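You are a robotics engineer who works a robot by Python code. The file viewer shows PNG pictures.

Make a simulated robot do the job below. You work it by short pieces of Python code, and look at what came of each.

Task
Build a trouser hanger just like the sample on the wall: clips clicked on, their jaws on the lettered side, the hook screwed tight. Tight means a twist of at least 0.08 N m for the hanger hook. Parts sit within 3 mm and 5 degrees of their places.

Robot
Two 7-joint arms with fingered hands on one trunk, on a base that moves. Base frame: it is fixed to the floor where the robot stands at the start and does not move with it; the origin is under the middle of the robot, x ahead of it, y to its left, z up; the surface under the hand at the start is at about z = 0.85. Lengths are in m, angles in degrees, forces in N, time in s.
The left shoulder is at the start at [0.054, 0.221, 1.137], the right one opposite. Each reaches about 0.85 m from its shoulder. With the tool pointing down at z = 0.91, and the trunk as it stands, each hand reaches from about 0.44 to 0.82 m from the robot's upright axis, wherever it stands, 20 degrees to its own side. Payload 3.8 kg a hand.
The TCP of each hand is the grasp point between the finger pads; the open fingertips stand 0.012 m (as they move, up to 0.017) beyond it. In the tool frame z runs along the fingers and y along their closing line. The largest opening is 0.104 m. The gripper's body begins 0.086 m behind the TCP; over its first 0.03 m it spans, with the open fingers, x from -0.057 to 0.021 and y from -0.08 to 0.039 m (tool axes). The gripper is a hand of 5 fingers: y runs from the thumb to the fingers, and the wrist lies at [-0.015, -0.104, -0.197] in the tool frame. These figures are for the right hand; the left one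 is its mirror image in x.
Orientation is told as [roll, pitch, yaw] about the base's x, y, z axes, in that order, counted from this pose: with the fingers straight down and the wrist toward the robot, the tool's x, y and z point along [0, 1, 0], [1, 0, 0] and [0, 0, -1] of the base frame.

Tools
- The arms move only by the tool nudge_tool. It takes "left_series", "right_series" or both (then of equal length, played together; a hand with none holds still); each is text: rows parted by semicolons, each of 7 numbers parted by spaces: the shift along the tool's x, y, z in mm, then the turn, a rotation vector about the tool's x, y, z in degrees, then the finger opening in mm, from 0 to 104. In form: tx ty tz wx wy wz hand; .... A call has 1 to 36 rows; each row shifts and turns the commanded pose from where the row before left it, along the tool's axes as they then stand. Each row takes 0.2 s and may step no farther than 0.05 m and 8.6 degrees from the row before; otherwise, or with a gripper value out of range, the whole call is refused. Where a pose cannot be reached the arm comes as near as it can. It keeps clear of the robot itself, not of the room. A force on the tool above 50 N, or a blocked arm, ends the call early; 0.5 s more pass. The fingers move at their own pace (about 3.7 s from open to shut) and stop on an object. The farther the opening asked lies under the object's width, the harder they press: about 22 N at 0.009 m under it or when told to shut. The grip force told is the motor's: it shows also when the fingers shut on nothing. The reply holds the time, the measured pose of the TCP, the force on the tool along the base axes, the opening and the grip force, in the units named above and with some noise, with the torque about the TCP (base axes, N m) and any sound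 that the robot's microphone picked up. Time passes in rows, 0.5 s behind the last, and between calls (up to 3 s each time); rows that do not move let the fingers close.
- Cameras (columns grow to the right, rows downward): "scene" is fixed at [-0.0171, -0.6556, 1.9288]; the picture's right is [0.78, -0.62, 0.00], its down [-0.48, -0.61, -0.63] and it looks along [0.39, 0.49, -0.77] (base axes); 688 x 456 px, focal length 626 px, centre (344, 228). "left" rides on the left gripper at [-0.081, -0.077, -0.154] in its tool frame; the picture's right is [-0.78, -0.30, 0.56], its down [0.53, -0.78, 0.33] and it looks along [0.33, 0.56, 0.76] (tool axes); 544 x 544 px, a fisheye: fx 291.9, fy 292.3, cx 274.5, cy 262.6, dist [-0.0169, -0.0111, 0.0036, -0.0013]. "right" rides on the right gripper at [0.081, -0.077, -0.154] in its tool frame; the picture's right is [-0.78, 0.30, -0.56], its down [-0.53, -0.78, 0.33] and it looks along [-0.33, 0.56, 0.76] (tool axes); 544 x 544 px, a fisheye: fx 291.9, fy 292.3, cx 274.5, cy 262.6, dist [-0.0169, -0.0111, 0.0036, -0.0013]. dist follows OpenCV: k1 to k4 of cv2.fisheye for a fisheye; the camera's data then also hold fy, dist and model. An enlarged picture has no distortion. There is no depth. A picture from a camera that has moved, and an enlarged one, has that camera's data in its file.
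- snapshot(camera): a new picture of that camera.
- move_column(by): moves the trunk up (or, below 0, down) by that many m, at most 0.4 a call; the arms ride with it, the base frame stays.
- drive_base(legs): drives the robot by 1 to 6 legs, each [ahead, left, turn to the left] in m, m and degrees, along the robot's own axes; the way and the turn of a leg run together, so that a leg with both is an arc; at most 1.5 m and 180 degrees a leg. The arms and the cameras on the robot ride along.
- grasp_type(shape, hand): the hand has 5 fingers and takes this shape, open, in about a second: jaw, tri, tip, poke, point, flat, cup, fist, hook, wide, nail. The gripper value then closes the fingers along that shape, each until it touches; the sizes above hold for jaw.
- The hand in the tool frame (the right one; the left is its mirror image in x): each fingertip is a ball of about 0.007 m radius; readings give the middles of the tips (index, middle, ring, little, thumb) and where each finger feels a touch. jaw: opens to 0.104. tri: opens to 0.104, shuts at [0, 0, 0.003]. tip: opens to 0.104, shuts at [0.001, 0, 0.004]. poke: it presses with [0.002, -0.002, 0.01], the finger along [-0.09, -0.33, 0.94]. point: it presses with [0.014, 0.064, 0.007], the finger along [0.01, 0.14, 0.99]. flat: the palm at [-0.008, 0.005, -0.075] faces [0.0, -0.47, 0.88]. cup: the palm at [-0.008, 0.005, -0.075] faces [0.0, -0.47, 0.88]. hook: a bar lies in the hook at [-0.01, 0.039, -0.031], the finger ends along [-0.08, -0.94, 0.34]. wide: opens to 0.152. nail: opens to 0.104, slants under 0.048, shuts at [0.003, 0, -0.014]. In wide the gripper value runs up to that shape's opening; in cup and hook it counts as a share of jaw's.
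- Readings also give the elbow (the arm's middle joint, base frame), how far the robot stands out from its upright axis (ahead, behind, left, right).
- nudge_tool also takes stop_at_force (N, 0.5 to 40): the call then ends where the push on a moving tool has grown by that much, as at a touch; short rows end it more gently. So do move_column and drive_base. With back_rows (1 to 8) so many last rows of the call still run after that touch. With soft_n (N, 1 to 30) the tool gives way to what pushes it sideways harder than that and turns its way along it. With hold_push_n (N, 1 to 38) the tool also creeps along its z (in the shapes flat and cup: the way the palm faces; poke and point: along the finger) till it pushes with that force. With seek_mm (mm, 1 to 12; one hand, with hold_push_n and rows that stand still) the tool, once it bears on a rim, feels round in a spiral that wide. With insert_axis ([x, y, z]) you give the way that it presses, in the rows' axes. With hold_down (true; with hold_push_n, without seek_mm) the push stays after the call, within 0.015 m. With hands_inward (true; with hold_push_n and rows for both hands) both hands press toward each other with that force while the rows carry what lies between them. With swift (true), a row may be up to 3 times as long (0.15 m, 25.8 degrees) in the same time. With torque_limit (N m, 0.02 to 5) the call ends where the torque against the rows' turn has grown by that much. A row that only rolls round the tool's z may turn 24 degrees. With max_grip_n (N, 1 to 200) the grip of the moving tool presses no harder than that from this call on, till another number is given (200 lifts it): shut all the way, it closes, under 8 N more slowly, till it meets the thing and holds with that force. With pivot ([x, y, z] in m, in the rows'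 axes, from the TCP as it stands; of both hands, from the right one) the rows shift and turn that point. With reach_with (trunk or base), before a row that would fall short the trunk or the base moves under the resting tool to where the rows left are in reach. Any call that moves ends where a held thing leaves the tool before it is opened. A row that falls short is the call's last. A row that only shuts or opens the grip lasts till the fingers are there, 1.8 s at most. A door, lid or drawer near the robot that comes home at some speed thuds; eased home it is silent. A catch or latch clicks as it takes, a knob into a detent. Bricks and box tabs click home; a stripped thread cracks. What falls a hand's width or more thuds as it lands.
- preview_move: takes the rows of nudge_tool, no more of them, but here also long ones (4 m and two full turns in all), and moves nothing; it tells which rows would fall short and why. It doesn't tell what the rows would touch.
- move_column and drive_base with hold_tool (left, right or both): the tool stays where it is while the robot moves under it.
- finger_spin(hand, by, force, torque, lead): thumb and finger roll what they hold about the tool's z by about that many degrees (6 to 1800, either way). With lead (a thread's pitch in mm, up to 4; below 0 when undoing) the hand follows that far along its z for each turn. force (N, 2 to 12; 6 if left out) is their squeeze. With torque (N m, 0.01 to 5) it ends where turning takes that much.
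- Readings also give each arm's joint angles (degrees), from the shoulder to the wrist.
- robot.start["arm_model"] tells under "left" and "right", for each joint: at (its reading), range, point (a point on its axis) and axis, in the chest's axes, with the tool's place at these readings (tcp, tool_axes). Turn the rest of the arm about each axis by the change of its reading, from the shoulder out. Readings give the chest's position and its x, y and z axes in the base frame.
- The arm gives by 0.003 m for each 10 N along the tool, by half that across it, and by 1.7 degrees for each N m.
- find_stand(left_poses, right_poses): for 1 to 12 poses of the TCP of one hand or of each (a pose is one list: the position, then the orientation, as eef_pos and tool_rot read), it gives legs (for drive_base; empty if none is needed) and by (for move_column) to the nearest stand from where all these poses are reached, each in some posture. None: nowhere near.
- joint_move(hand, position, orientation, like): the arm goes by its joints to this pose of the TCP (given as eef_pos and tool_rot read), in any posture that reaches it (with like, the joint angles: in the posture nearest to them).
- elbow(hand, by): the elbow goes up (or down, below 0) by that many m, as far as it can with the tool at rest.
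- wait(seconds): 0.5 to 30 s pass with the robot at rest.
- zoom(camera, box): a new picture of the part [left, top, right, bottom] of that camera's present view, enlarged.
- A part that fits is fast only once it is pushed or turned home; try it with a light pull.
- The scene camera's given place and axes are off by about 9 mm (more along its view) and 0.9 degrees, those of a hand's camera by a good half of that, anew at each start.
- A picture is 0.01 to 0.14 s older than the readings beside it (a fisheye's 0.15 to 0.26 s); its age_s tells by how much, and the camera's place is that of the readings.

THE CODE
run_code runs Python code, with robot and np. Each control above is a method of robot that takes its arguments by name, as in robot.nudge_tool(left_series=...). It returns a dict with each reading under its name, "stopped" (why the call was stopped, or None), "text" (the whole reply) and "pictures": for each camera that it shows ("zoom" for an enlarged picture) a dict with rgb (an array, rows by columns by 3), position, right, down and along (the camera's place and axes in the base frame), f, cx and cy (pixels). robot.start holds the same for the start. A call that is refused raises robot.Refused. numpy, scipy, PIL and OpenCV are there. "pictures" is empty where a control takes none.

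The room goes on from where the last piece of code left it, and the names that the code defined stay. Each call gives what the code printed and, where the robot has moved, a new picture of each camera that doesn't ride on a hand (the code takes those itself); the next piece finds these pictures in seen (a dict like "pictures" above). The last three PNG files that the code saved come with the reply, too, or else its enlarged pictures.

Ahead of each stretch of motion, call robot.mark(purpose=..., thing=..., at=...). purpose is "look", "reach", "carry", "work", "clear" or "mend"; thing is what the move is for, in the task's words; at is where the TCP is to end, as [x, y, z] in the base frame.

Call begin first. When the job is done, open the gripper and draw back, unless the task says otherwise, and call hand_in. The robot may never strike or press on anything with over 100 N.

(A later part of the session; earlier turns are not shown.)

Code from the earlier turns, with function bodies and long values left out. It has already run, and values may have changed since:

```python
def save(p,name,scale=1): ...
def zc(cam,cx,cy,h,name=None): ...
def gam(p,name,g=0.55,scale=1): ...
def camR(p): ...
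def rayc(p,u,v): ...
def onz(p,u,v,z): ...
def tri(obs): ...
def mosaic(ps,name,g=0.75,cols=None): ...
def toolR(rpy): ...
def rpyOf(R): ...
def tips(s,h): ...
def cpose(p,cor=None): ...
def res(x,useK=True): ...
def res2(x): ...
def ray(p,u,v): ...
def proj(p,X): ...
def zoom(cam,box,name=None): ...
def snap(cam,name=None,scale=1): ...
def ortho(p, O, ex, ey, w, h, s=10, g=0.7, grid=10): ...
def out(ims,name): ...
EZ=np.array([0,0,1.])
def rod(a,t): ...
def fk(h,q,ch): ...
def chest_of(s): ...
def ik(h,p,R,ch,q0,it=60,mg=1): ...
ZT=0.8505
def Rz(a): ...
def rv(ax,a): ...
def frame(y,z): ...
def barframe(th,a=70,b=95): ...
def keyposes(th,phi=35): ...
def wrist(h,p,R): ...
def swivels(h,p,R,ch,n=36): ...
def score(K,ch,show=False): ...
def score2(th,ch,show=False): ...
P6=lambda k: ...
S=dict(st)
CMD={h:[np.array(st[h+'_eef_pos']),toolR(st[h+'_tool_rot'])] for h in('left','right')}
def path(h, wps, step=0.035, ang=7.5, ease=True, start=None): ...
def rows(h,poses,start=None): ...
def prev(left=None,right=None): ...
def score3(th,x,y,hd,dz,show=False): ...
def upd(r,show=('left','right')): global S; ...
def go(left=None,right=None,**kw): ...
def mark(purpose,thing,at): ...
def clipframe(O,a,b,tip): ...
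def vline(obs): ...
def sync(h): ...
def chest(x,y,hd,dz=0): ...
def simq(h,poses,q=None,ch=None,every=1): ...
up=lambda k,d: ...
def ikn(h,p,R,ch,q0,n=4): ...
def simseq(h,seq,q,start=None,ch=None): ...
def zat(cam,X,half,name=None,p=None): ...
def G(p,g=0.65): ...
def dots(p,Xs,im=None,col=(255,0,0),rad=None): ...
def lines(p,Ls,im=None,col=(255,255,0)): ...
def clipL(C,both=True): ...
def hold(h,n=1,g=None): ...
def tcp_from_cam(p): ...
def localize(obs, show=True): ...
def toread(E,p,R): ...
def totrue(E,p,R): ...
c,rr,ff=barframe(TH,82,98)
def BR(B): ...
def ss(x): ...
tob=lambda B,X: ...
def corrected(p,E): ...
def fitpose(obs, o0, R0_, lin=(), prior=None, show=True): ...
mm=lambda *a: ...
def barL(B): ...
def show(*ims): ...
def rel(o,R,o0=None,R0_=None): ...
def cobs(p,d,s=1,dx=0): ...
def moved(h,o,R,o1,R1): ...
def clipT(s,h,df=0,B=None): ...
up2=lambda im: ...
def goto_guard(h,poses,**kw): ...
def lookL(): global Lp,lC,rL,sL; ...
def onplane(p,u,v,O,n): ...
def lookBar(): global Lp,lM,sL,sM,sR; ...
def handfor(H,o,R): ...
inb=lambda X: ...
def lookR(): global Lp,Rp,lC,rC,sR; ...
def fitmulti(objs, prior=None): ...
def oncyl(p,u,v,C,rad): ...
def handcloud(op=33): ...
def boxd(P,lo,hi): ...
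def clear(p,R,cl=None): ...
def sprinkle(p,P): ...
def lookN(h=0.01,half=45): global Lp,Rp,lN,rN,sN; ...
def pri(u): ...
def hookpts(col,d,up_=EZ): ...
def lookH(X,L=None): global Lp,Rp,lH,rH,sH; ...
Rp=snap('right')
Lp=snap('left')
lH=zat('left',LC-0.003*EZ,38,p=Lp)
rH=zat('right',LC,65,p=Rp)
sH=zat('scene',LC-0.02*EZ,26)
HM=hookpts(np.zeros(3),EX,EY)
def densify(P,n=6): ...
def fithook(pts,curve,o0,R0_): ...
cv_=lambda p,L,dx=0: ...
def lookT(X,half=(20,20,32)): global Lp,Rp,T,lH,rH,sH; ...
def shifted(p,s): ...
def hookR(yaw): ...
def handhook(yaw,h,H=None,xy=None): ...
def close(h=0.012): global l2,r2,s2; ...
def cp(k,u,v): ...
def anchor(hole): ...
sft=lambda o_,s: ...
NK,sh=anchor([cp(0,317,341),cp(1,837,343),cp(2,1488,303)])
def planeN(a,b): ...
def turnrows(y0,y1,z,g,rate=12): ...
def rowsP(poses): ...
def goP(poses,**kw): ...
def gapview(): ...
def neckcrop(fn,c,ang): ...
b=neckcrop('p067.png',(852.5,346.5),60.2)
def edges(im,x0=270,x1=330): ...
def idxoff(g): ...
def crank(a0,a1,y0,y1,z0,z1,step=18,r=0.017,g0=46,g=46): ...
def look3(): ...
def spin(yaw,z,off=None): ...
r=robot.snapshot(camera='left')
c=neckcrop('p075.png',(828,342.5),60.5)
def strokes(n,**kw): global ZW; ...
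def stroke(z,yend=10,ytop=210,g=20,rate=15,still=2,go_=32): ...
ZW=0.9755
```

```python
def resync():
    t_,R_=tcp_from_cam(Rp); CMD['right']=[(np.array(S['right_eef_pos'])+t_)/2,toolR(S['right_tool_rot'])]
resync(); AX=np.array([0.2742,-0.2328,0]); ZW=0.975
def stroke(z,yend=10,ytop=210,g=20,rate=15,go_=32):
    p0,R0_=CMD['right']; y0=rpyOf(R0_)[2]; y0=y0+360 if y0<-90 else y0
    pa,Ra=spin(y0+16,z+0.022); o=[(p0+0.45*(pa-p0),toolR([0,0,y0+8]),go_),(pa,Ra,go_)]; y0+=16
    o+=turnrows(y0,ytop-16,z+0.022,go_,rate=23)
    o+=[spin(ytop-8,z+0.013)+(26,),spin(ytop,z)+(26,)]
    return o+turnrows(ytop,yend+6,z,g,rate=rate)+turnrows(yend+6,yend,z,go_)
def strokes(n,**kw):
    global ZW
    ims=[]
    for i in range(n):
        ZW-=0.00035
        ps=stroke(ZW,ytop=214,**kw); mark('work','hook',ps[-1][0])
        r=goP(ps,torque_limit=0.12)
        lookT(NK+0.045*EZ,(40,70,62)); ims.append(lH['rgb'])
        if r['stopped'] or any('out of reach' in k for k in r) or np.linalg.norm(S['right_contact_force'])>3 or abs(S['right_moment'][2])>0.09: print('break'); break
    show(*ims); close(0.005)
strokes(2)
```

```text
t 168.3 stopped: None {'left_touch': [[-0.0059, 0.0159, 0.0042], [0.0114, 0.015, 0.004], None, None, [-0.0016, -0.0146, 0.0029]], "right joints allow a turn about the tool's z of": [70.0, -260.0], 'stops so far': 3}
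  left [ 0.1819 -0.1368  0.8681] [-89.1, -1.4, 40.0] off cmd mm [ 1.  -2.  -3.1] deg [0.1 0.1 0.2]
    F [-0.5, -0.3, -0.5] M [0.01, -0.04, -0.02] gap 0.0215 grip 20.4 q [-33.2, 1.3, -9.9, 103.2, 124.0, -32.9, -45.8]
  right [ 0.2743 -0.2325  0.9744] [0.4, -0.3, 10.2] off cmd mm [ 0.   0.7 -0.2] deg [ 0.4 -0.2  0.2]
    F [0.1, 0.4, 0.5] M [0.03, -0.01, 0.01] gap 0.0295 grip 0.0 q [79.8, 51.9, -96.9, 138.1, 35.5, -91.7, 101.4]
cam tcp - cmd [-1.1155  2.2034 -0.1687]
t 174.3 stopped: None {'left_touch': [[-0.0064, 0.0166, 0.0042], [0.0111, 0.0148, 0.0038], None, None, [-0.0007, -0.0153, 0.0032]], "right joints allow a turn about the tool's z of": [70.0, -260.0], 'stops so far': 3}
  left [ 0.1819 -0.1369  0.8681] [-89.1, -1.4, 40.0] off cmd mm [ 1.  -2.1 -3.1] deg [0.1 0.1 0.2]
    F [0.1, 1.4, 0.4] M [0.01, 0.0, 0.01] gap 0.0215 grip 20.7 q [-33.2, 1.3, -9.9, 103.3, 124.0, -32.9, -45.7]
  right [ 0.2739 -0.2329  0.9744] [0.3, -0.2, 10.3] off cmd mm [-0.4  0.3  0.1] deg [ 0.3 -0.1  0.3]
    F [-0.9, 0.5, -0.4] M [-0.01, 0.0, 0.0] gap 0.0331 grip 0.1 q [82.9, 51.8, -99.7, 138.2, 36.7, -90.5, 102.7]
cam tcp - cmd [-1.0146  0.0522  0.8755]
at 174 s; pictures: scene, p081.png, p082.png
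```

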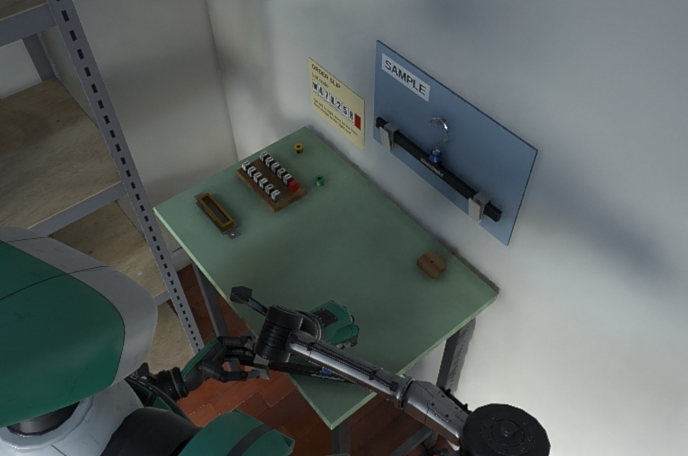

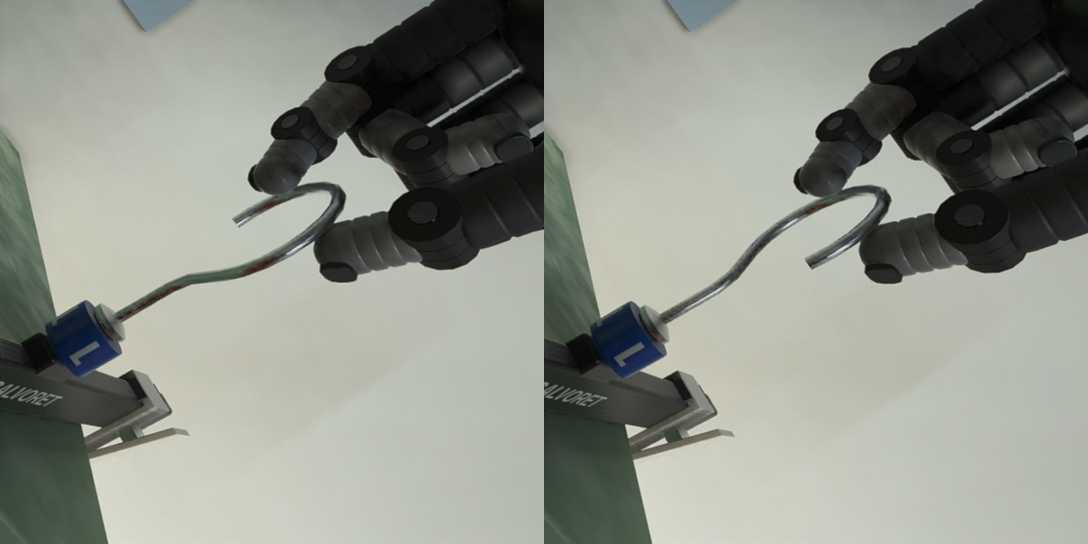

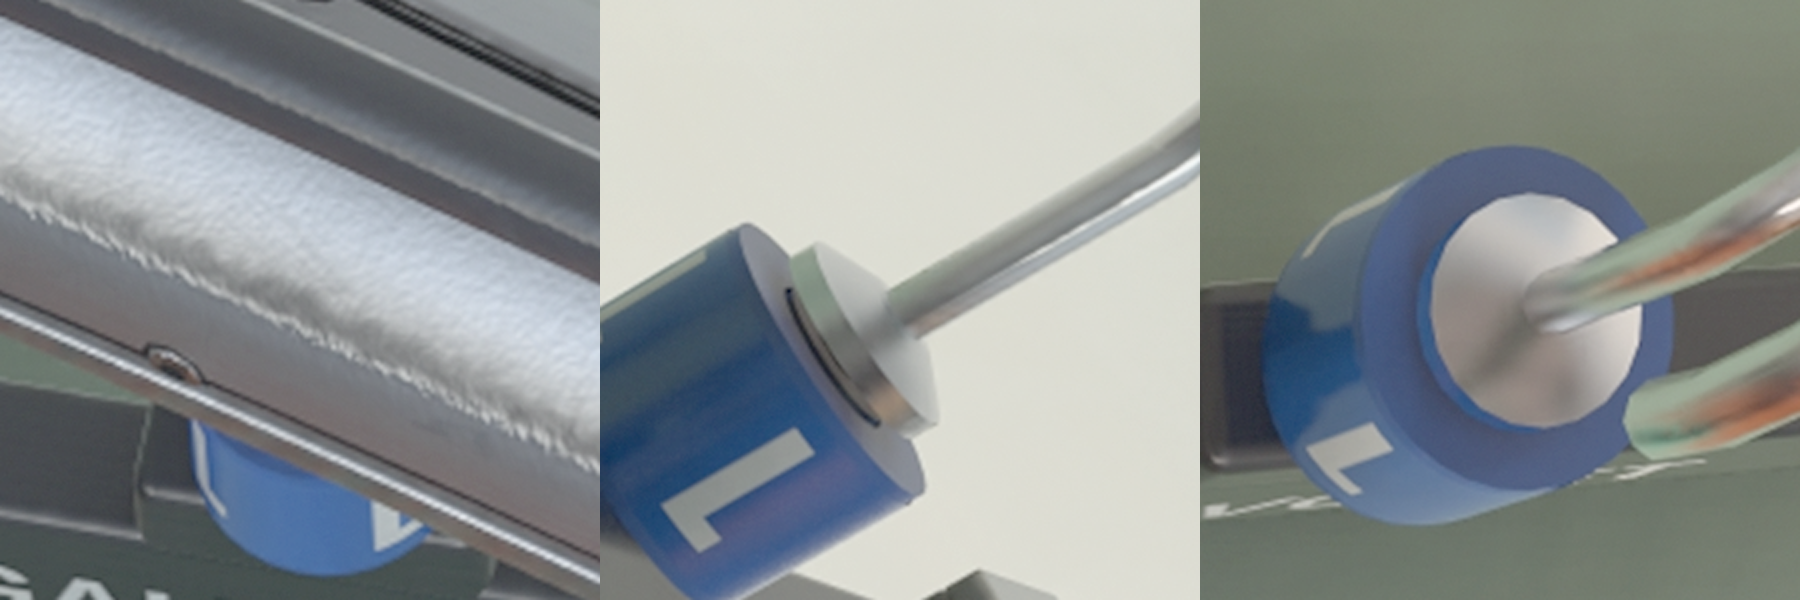

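```python
strokes(3)
```

```text
t 180.4 stopped: None {'left_touch': [[-0.0056, 0.0163, 0.0043], [0.0113, 0.0155, 0.0042], None, None, [-0.0007, -0.0156, 0.0037]], "right joints allow a turn about the tool's z of": [70.0, -260.0], 'stops so far': 3}
  left [ 0.1819 -0.1368  0.8681] [-89.1, -1.4, 40.0] off cmd mm [ 1.  -2.  -3.1] deg [0.1 0.1 0.2]
    F [-0.2, 1.2, 1.1] M [-0.03, -0.02, 0.02] gap 0.0215 grip 20.4 q [-33.2, 1.4, -10.0, 103.4, 124.0, -32.8, -45.7]
  right [ 0.2746 -0.2325  0.9741] [0.3, -0.2, 10.3] off cmd mm [0.3 0.7 0.1] deg [ 0.3 -0.1  0.3]
    F [-0.1, -0.5, 0.5] M [0.0, 0.02, -0.02] gap 0.0308 grip 0.0 q [86.0, 51.4, -102.6, 138.1, 37.5, -89.3, 104.0]
cam tcp - cmd [0.0525 0.5596 0.7271]
t 186.4 stopped: None {'left_touch': [[-0.0056, 0.0147, 0.0039], [0.0107, 0.0143, 0.0043], None, None, [-0.0007, -0.0151, 0.0031]], "right joints allow a turn about the tool's z of": [70.0, -260.0], 'stops so far': 3}
  left [ 0.1819 -0.1369  0.8681] [-89.0, -1.4, 40.0] off cmd mm [ 1.  -2.1 -3.1] deg [0.2 0.2 0.2]
    F [-0.5, 0.0, 0.5] M [0.01, -0.02, -0.01] gap 0.0213 grip 20.5 q [-33.2, 1.4, -10.0, 103.5, 123.9, -32.8, -45.7]
  right [ 0.2717 -0.2334  0.9718] [0.1, 0.1, 10.3] off cmd mm [-2.6 -0.2 -1.8] deg [0.1 0.1 0.3]
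    F [-0.2, 0.8, 0.5] M [0.01, 0.0, -0.05] gap 0.0319 grip 0.0 q [87.9, 51.1, -104.6, 138.2, 38.1, -88.7, 104.9]
cam tcp - cmd [-0.8394 -1.2737 -0.7431]
t 192.5 stopped: None {'left_touch': [[-0.0067, 0.0154, 0.0039], [0.0106, 0.0151, 0.0031], None, None, [-0.001, -0.0153, 0.0038]], "right joints allow a turn about the tool's z of": [70.0, -260.0], 'stops so far': 3}
  left [ 0.1818 -0.1368  0.8679] [-89.0, -1.4, 40.0] off cmd mm [ 0.9 -2.  -3.3] deg [0.2 0.2 0.2]
    F [-0.6, 0.4, 0.2] M [0.02, -0.02, 0.02] gap 0.0212 grip 19.7 q [-33.2, 1.3, -9.9, 103.3, 124.0, -32.9, -45.7]
  right [ 0.2734 -0.2323  0.9736] [0.1, 0.1, 10.3] off cmd mm [-0.9  0.9  0.3] deg [0.1 0.1 0.3]
    F [-1.0, -0.1, -0.7] M [0.03, 0.0, 0.01] gap 0.0316 grip 0.1 q [91.3, 50.4, -107.9, 138.0, 39.1, -87.3, 106.5]
cam tcp - cmd [-0.7843  0.7428 -0.7252]
at 193 s; pictures: scene, p083.png, p084.png
```

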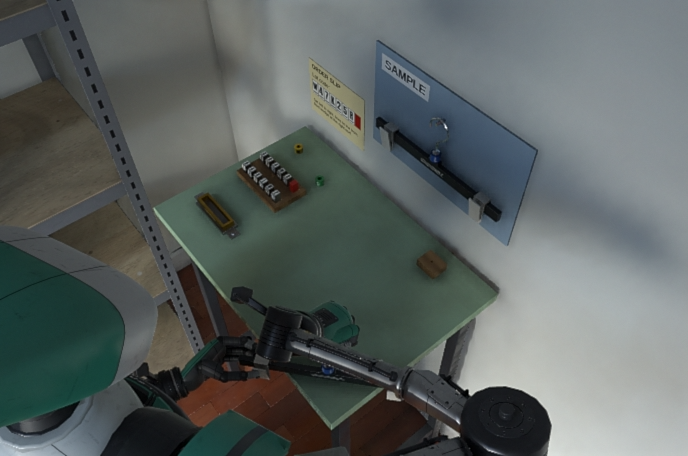

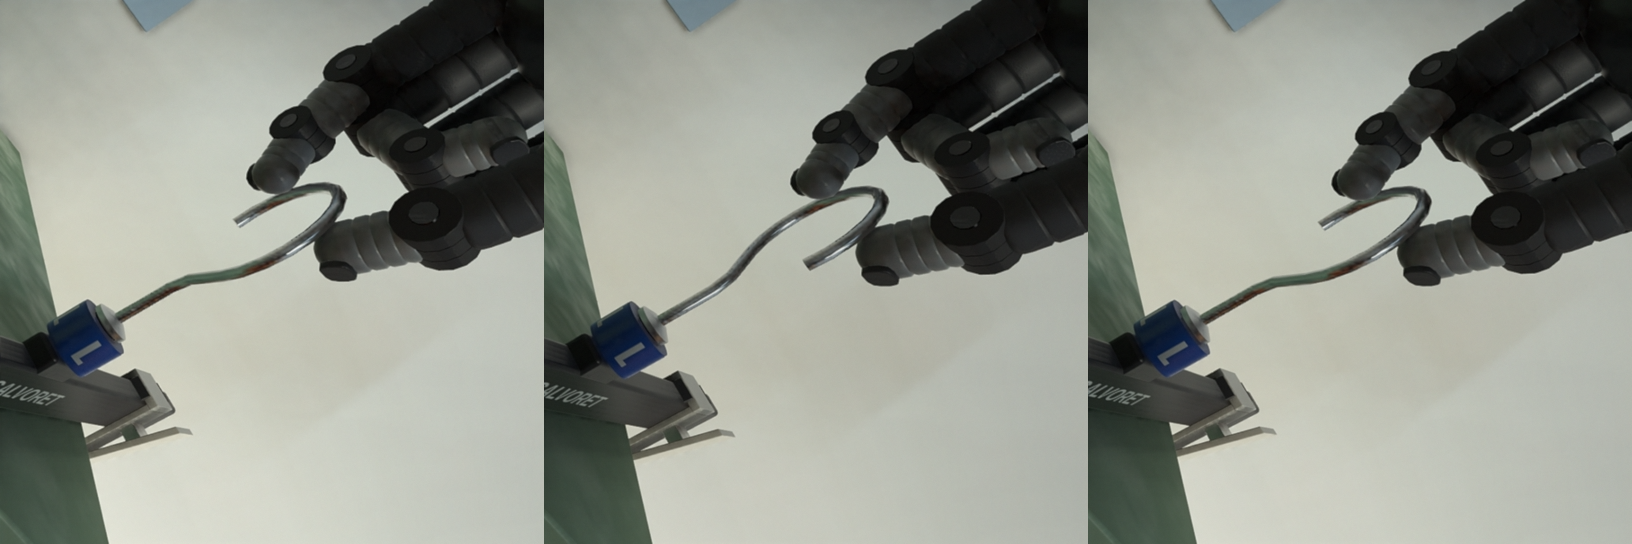

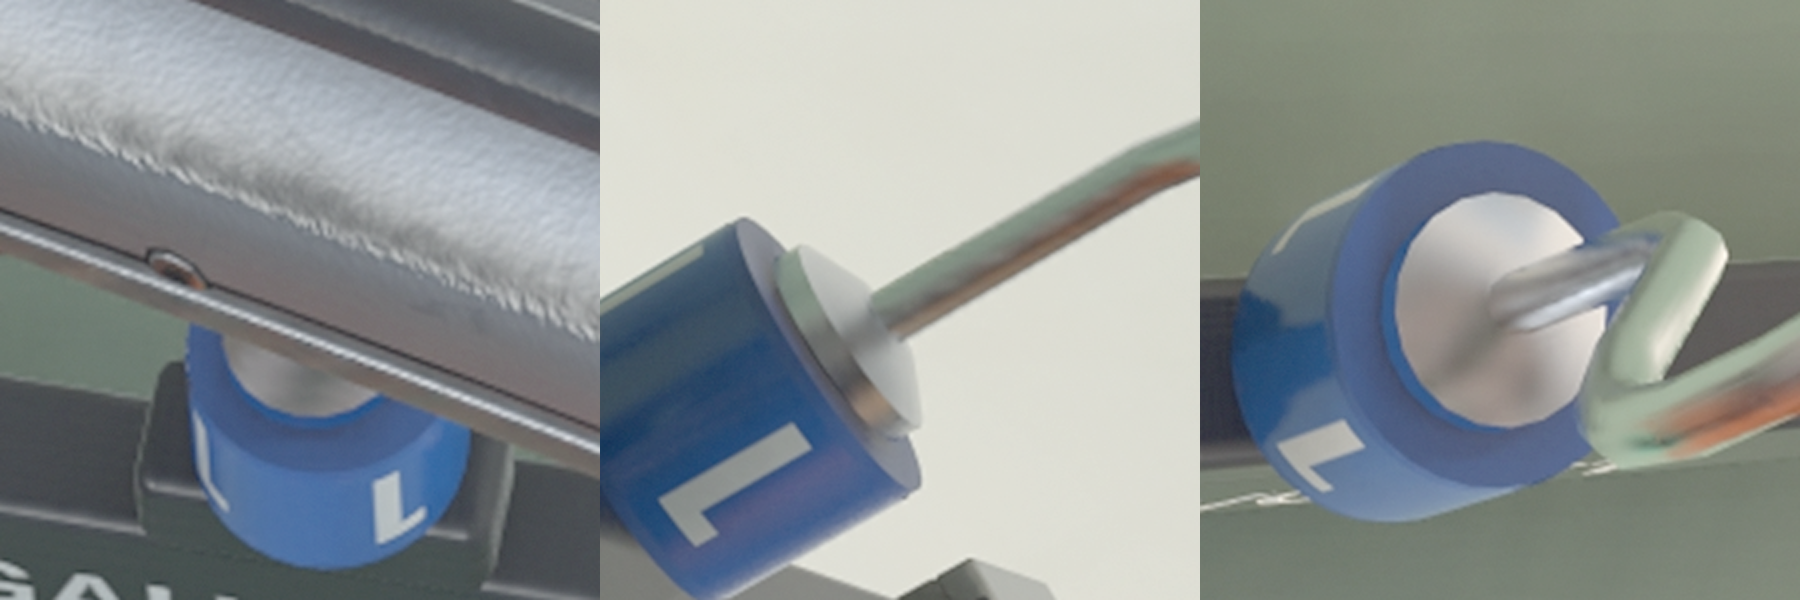

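```python
c=neckcrop('p084.png',(830.5,351),60.7)
for x in(170,430): print(x,edges(c,x-4,x+4))
c0=onz(*cp(2,1502,311),0.900); E=tri([(lH,236,227),(rH,0,0)]) if 0 else None
sm=zoom('scene',[405,110,475,175]); 
show(c,G(sm,.7),rH['rgb']); print(c0)
```

```text
170 [(221.0, 5), (273.5, 13), (325.1, 11), (333.4, 4), (340.7, 3), (357.0, 11)]
430 [(202.3, 4), (254.7, 10), (308.0, 10), (340.1, 3), (407.7, 9)]
[ 0.2735 -0.2339  0.9   ]
at 193 s; pictures: p085.png
```

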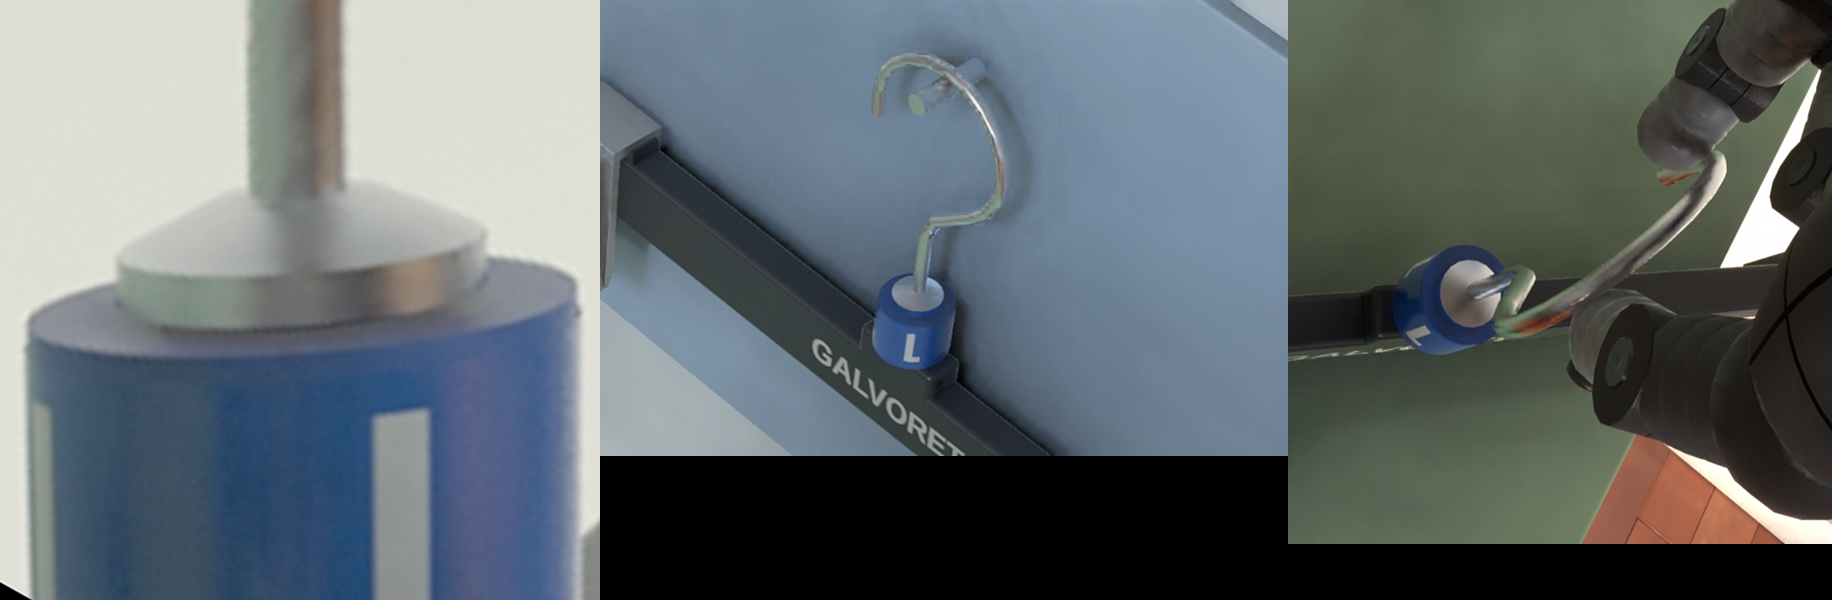

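```python
ZW-=0.00035
ps=stroke(ZW,yend=16,ytop=214,rate=8.6); ps=ps[:-1]; print(len(ps))
mark('work','hook',ps[-1][0])
r=goP(ps,torque_limit=0.07); print(S['right_fingertips']); look3()
```

```text
35
t 199.8 stopped: stopped in row 32 (right hand): the held thing left the tool; the commanded pose is now the measured one {'left_touch': [[-0.006, 0.0169, 0.005], [0.0099, 0.0128, 0.0043], None, None, [-0.0022, -0.0155, 0.0027]], 'right_touch': [[-0.0016, 0.0282, -0.003], None, None, None, None], "right joints allow a turn about the tool's z of": [120.0, -220.0], 'stops so far': 3, 'stopped in row 32 (right hand)': 'the held thing left the tool; the commanded pose is now the measured one'}
  left [ 0.1837 -0.1373  0.8684] [-89.1, -0.5, 40.5] off cmd mm [ 2.8 -2.5 -2.8] deg [-0.5  0.8  0.6]
    F [2.0, 0.4, 0.0] M [-0.1, 0.19, 0.2] gap 0.0215 grip 21.5 q [-33.4, 1.3, -10.3, 103.9, 123.7, -31.6, -44.8]
  right [ 0.2722 -0.231   0.9739] [0.3, -0.8, 55.4] off cmd mm [-2.1  2.2  1. ] deg [ 0.7 -0.4 33.4]
    F [-2.2, -1.1, 0.1] M [0.0, -0.02, 0.02] gap 0.0204 grip 0.0 q [96.2, 67.0, -112.7, 137.8, 45.8, -49.4, 54.4]
[[0.001, 0.0179, 0.0036], [-0.0077, -0.0045, -0.047], [-0.0245, -0.007, -0.0558], [-0.0357, -0.0083, -0.0623], [0.0006, -0.0184, 0.0033]]
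cam tcp - cmd [-2.084   1.3991  0.2345]
at 200 s; pictures: scene, p086.png, p087.png
```

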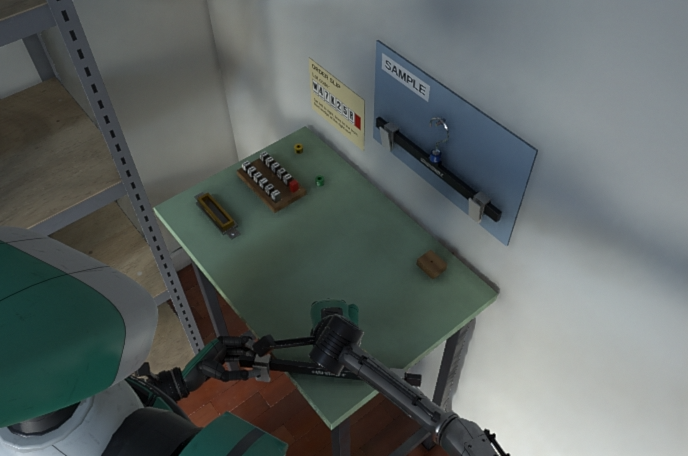

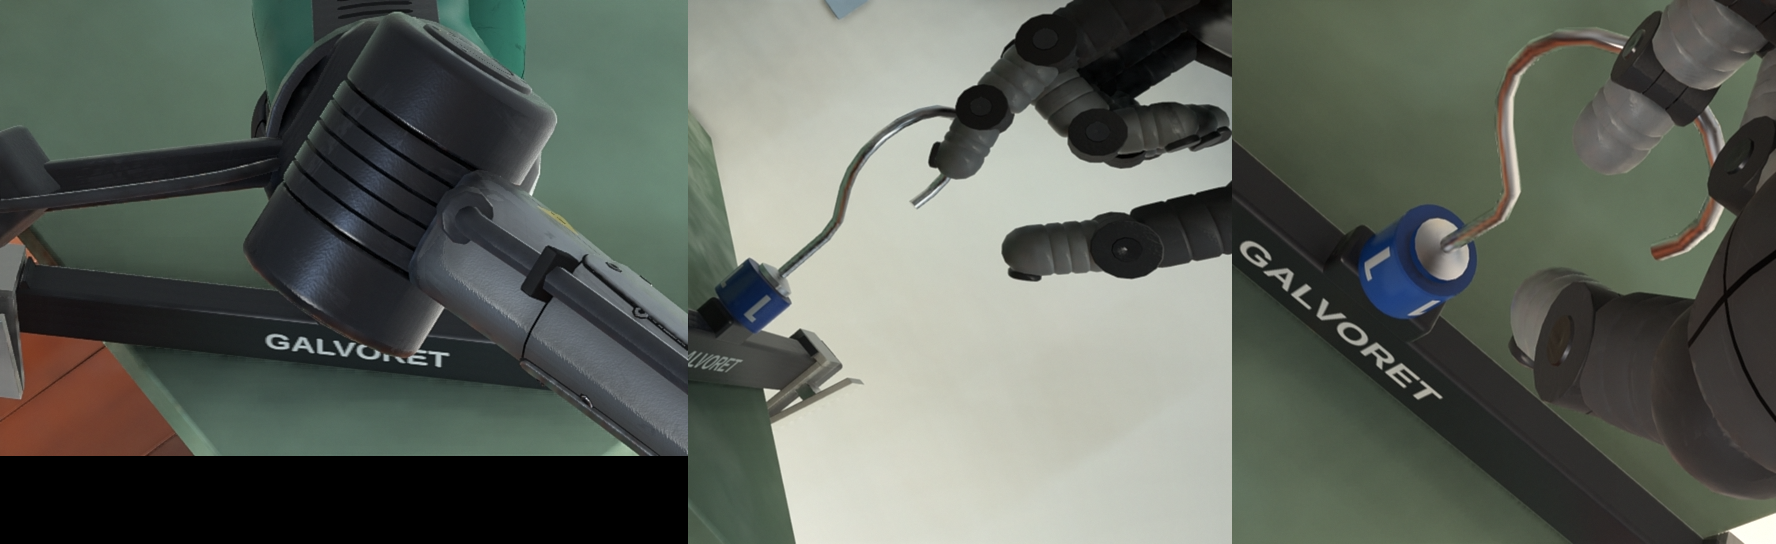

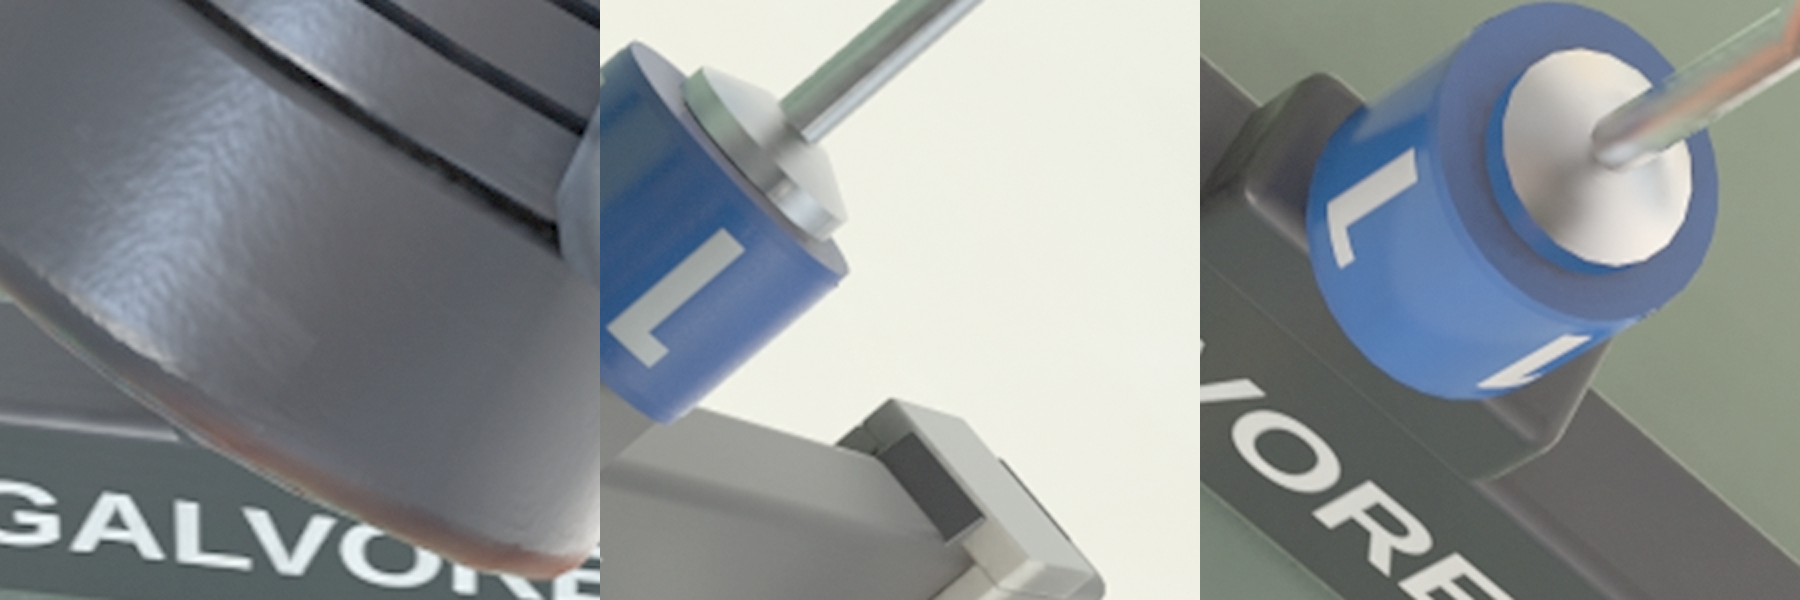

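```python
print(r['text'])
col=tri([cp(1,775,145),cp(2,1598,156)]); print('collar',col,(col[0]-NK)@rr,(col[0]-NK)@ff)
E=tri([(rH,1655-1232,252),(lH,916-688,204)]); print('free end',E,(E[0]-NK)@rr,(E[0]-NK)@ff)
Kn=tri([(rH,1503-1232,212),(lH,826-688,234)]); print('knee',Kn,(Kn[0]-NK)@rr,(Kn[0]-NK)@ff)
pts=[cp(1,775,145)+(np.zeros(3),),cp(2,1598,156)+(np.zeros(3),),(rH,1655-1232,252,HM[0]),(lH,916-688,204,HM[0])]
cur=[(lH,u-688,v) for u,v in((810,248),(853,180),(885,133),(935,111))]+[(rH,u-1232,v) for u,v in((1490,222),(1506,100),(1535,50),(1590,34),(1716,140))]
xa=-rr; ya=EZ*np.cos(.2)-ff*np.sin(.2)
oH,RH,_=fithook(pts,cur,col[0],np.c_[xa,ya,np.cross(xa,ya)])
print(oH,'stem',RH[:,1]@rr,RH[:,1]@ff,'free-end azimuth',np.degrees(np.arctan2(-RH[1,0],-RH[0,0]))%360)
top=oH+RH[:,1]*0.079; print('top',top,(top-NK)@rr,(top-NK)@ff)
a=zat('scene',np.array([0.193,-0.137,0.865]),30); b_=zat('left',np.array([0.193,-0.137,0.865]),110,p=Lp); show(G(a),G(b_))
```

```text
clock: 199.8
left_eef_pos: [0.1837, -0.1373, 0.8684]
left_tool_rot: [-89.1, -0.5, 40.5]
left_contact_force: [2.0, 0.4, 0.0]
left_moment: [-0.1, 0.19, 0.2]
left_finger_gap: 0.0215
left_gripper_force: 21.5
left_shape: jaw
left_fingertips: [[-0.0052, 0.0197, 0.0036], [0.0102, 0.019, 0.0034], [0.0266, 0.01, -0.0002], [0.0419, 0.0149, -0.0119], [-0.0023, -0.0209, 0.003]]
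left_touch: [[-0.006, 0.0169, 0.005], [0.0099, 0.0128, 0.0043], -, -, [-0.0022, -0.0155, 0.0027]]
left_joint angles: [-33.4, 1.3, -10.3, 103.9, 123.7, -31.6, -44.8]
left_elbow: [-0.3128, -0.1094, 1.0024]
right_eef_pos: [0.2722, -0.231, 0.9739]
right_tool_rot: [0.3, -0.8, 55.4]
right_contact_force: [-2.2, -1.1, 0.1]
right_moment: [0.0, -0.02, 0.02]
right_finger_gap: 0.0204
right_gripper_force: 0.0
right_shape: tip
right_fingertips: [[0.001, 0.0179, 0.0036], [-0.0077, -0.0045, -0.047], [-0.0245, -0.007, -0.0558], [-0.0357, -0.0083, -0.0623], [0.0006, -0.0184, 0.0033]]
right_touch: [[-0.0016, 0.0282, -0.003], -, -, -, -]
right_joint angles: [96.2, 67.0, -112.7, 137.8, 45.8, -49.4, 54.4]
right_elbow: [0.2197, -0.6442, 1.255]
right joints allow a turn about the tool's z of: [120.0, -220.0]
trunk travel left (down, up): [-0.33, 0.126]
robot x, y, heading: [-0.1105, -0.2692, 22.4]
stands out: [0.42, 0.368, 0.356, 0.546]
chest position: [-0.1275, -0.2743, 1.2584]
chest axes: [[0.9215, 0.3858, -0.0434], [-0.3862, 0.9224, 0.0001], [0.0401, 0.0167, 0.9991]]
stops so far: 3
stopped in row 32 (right hand): the held thing left the tool; the commanded pose is now the measured one
collar (array([ 0.2826, -0.2249,  0.9008]), [np.float64(0.5), np.float64(0.5)]) -0.0006084624573323041 -0.011926675236561561
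free end (array([ 0.3001, -0.2371,  0.9514]), [np.float64(1.0), np.float64(1.0)]) 0.0199982730252333 -0.01749527100112556
knee (array([ 0.2863, -0.2218,  0.9226]), [np.float64(0.8), np.float64(0.8)]) -0.0006560210647458002 -0.016693726909900147
res [0.6 0.4 0.2 0.8] [-0.5  0.5 -0.5  0.7  0.3  0.4  0.3 -0.4  0.2] shift [ 0.9 -1.5 -0.1 -0.9  1.5  0.1]
[ 0.2811 -0.2241  0.9021] stem -0.012165345026936118 -0.18443976427613432 free-end azimuth 301.1041547699683
top [ 0.2916 -0.214   0.9797] -0.003207840797729441 -0.025850621313686352
at 200 s; pictures: p088.png
```

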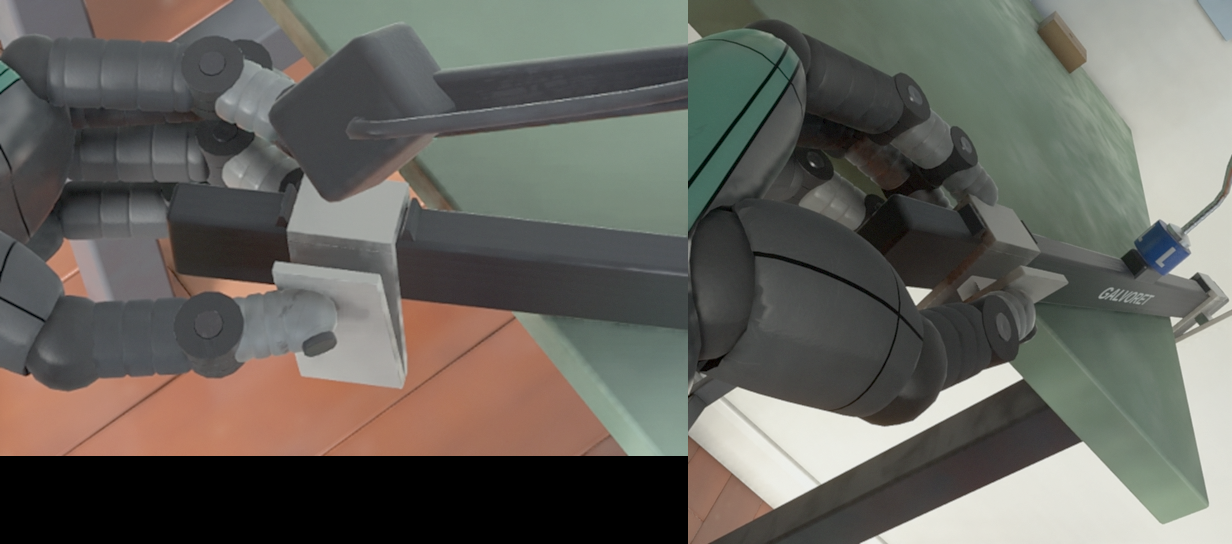

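```python
resync(); p0,R0_=CMD['right']
def at(f,z,yaw,g,s=0): return (AX+f*ff/1000+s*rr/1000+z*EZ,toolR([0,0,yaw]),g)
ps=[at(4,0.9735,60,20),at(9,0.974,68,20),at(14,0.976,76,20),at(17,0.980,84,20),at(17,0.987,92,20),at(14,0.995,100,26),at(7,0.998,108,32),at(0,0.998,116,32)]
ps+=[at(0,0.998,y,32) for y in (139,162,180,186,186)]
prev(right=ps)
mark('mend','hook',ps[-1][0])
```

```text
every row is in reach
right fingertips at the last pose, as now bent (base frame): [[0.258, -0.235, 0.994], [0.278, -0.225, 1.045], [0.28, -0.209, 1.053], [0.279, -0.197, 1.06], [0.293, -0.231, 0.995]]
at 200 s; pictures: scene
```

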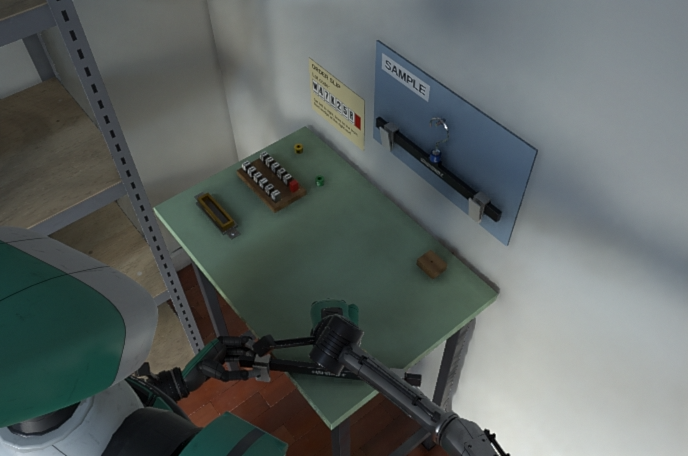

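```python
r=go(right=ps); print(S['left_contact_force'],S['left_moment'],S['left_eef_pos'],S['left_tool_rot']); look3()
```

```text
t 203.0 stopped: None {'left_touch': [[-0.0066, 0.0151, 0.004], [0.0113, 0.0144, 0.0038], None, None, [0.0002, -0.0161, 0.0022]], "right joints allow a turn about the tool's z of": [250.0, -80.0], 'stops so far': 3}
  right [ 0.2763 -0.2328  0.9981] [0.2, 0.0, -174.0] off cmd mm [2.1 0.  0.1] deg [-0.2 -0.   0. ]
    F [-0.5, -1.5, 0.2] M [0.01, 0.01, -0.02] gap 0.0324 grip 0.0 q [95.3, 38.5, -103.6, 94.5, 126.3, -90.8, -111.1]
[1.1, -0.3, 0.9] [-0.01, -0.01, 0.0] [0.1835, -0.1375, 0.8687] [-89.1, -1.0, 40.3]
cam tcp - cmd [ 1.6749 -0.4059 -0.5412]
at 203 s; pictures: scene, p089.png, p090.png
```

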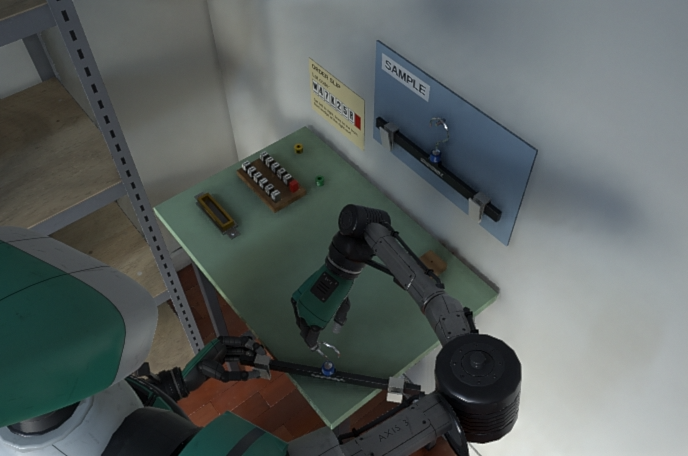

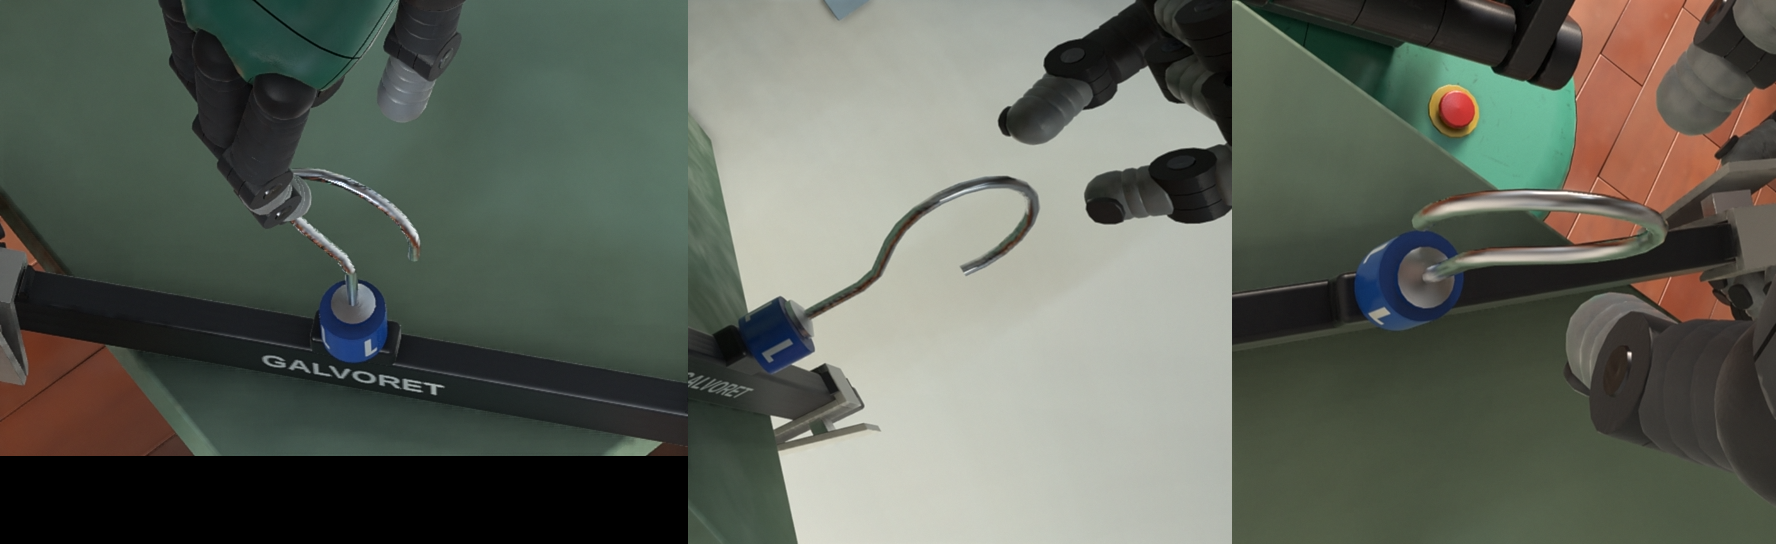

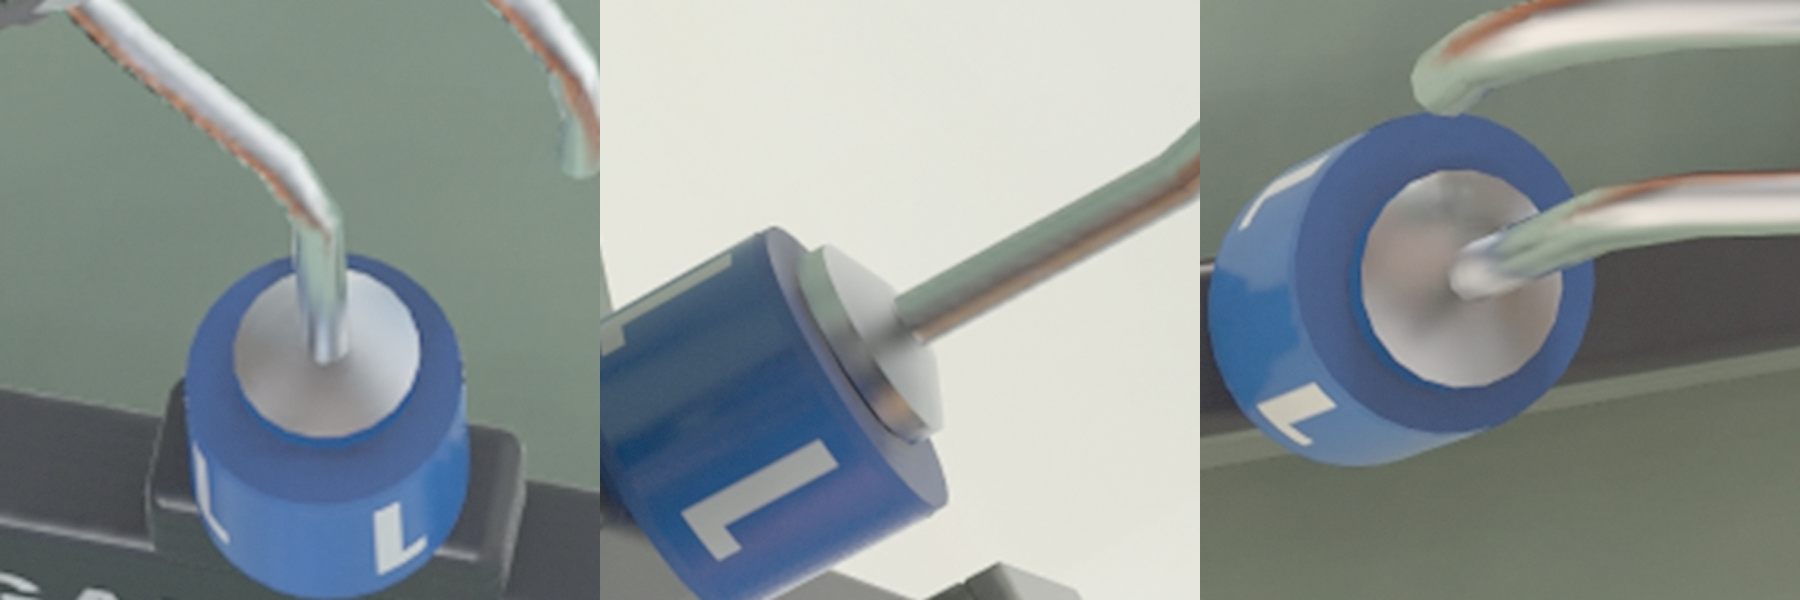

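```python
pts=[cp(0,326,353)+(np.zeros(3),),cp(1,882,335)+(np.zeros(3),),cp(2,1462,278)+(np.zeros(3),),(rH,1419-1232,223,HM[0]),(lH,965-688,271,HM[0]),(sH,414,258,HM[0])]
cur=[(lH,u-688,v) for u,v in((850,291),(895,237),(940,198),(995,182),(1033,205))]+[(rH,u-1232,v) for u,v in((1540,255),(1540,198),(1620,203))]+[(sH,u,v) for u,v in((320,241),(340,181),(390,205))]
oH,RH,_=fithook(pts,cur,NK+0.002*EZ,np.c_[-rr,EZ,np.cross(-rr,EZ)])
print(oH,'stem',RH[:,1]@rr,RH[:,1]@ff,'free-end azimuth',np.degrees(np.arctan2(-RH[1,0],-RH[0,0]))%360)
top=oH+RH[:,1]*0.079; print('top',top,(top-NK)@rr,(top-NK)@ff)
a=onz(sH,40,270,ZT+0.023); b_=onz(sH,680,383,ZT+0.023); print('bar az',np.degrees(np.arctan2(*(b_-a)[1::-1]))%360)
REF=(sH,lH,rH)
```

```text
res [0.2 0.6 0.2 0.1 1.4 0.4] [-0.3 -0.  -0.1  0.4  0.7  0.3  0.   0.5 -0.4 -0.  -0.9] shift [ 0.5 -1.4 -0.2 -1.9  0.5 -0.2]
[ 0.2729 -0.236   0.9016] stem 0.0005489639798020065 0.008742389612515623 free-end azimuth 297.2886097771795
top [ 0.2724 -0.2365  0.9806] 0.0016632751315121073 0.003358380673811754
bar az 310.0722800842804
at 203 s; pictures: none, as the robot has not moved
```

```python
AX=np.array([0.2706,-0.2366,0]); PIV=np.array([0.001,0,0]); ZG=0.961
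p0,_=CMD['right']; p1,_=spin(186,ZG)
ps=[(np.r_[(p0+(p1-p0)*u)[:2],p0[2]+(ZG-p0[2])*t],toolR([0,0,186]),g) for t,u,g in((0.2,0.6,27),(0.5,1,22),(0.8,1,16),(1,1,0))]
ps+=turnrows(186,166,ZG,0,rate=5)
mark('reach','hook',ps[-1][0])
r=goP(ps,max_grip_n=14)
ps=turnrows(166,154,ZG,0,rate=4)+turnrows(154,139,ZG,0,rate=2.5); ps+=[ps[-1]]
mark('work','hook',ps[-1][0])
if not r['stopped'] and np.linalg.norm(S['right_contact_force'])<2.5: r=goP(ps,torque_limit=0.12)
print(S['right_fingertips']); look3()
```

```text
t 205.1 stopped: None {'left_touch': [[-0.0067, 0.0151, 0.0039], [0.0111, 0.0133, 0.0042], None, None, [-0.001, -0.0164, 0.0028]], 'right_touch': [None, None, None, None, [0.0047, -0.0093, -0.0163]], "right joints allow a turn about the tool's z of": [230.0, -100.0], 'stops so far': 3}
  left [ 0.1834 -0.1377  0.8686] [-89.1, -1.0, 40.2] off cmd mm [ 2.5 -2.9 -2.6] deg [-0.2  0.4  0.4]
    F [0.1, 0.5, -0.9] M [0.04, -0.06, -0.02] gap 0.0212 grip 19.5 q [-33.3, 1.4, -10.2, 103.9, 123.7, -32.1, -45.1]
  right [ 0.2715 -0.236   0.9603] [0.4, -0.4, 166.1] off cmd mm [ 0.7 -0.4 -0.7] deg [-0.3  0.5  0.1]
    F [-0.4, -0.4, -0.1] M [-0.02, 0.02, 0.0] gap 0.0 grip 3.7 q [91.6, 44.9, -104.9, 98.2, 125.5, -77.8, -99.0]
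t 207.7 stopped: None {'left_touch': [[-0.0051, 0.0164, 0.0037], [0.0113, 0.0144, 0.0037], None, None, [-0.0006, -0.0153, 0.0026]], 'right_touch': [[-0.0006, 0.0073, -0.0179], None, None, None, [0.0027, -0.0099, -0.0164]], "right joints allow a turn about the tool's z of": [200.0, -130.0], 'stops so far': 3}
  left [ 0.1833 -0.1376  0.8686] [-89.2, -1.0, 40.0] off cmd mm [ 2.4 -2.8 -2.6] deg [-0.2  0.4  0.1]
    F [-0.8, 0.6, 0.7] M [0.03, -0.05, -0.13] gap 0.0212 grip 20.4 q [-33.2, 1.6, -10.3, 103.9, 123.7, -32.2, -44.9]
  right [ 0.2717 -0.237   0.961 ] [0.5, 0.1, 139.0] off cmd mm [ 0.4 -1.2  0. ] deg [-0.4  0.3 -0. ]
    F [0.6, -0.2, -0.7] M [0.0, -0.04, 0.1] gap 0.0 grip 14.2 q [92.5, 54.3, -106.2, 107.2, 122.6, -61.8, -77.1]
[[0.0024, 0.0023, 0.0037], [-0.0086, -0.0022, -0.0591], [-0.0263, -0.0037, -0.0661], [-0.0369, -0.0059, -0.0702], [-0.0041, -0.0055, 0.0017]]
cam tcp - cmd [ 2.4634 -0.779   1.0567]
at 208 s; pictures: scene, p091.png, p092.png
```

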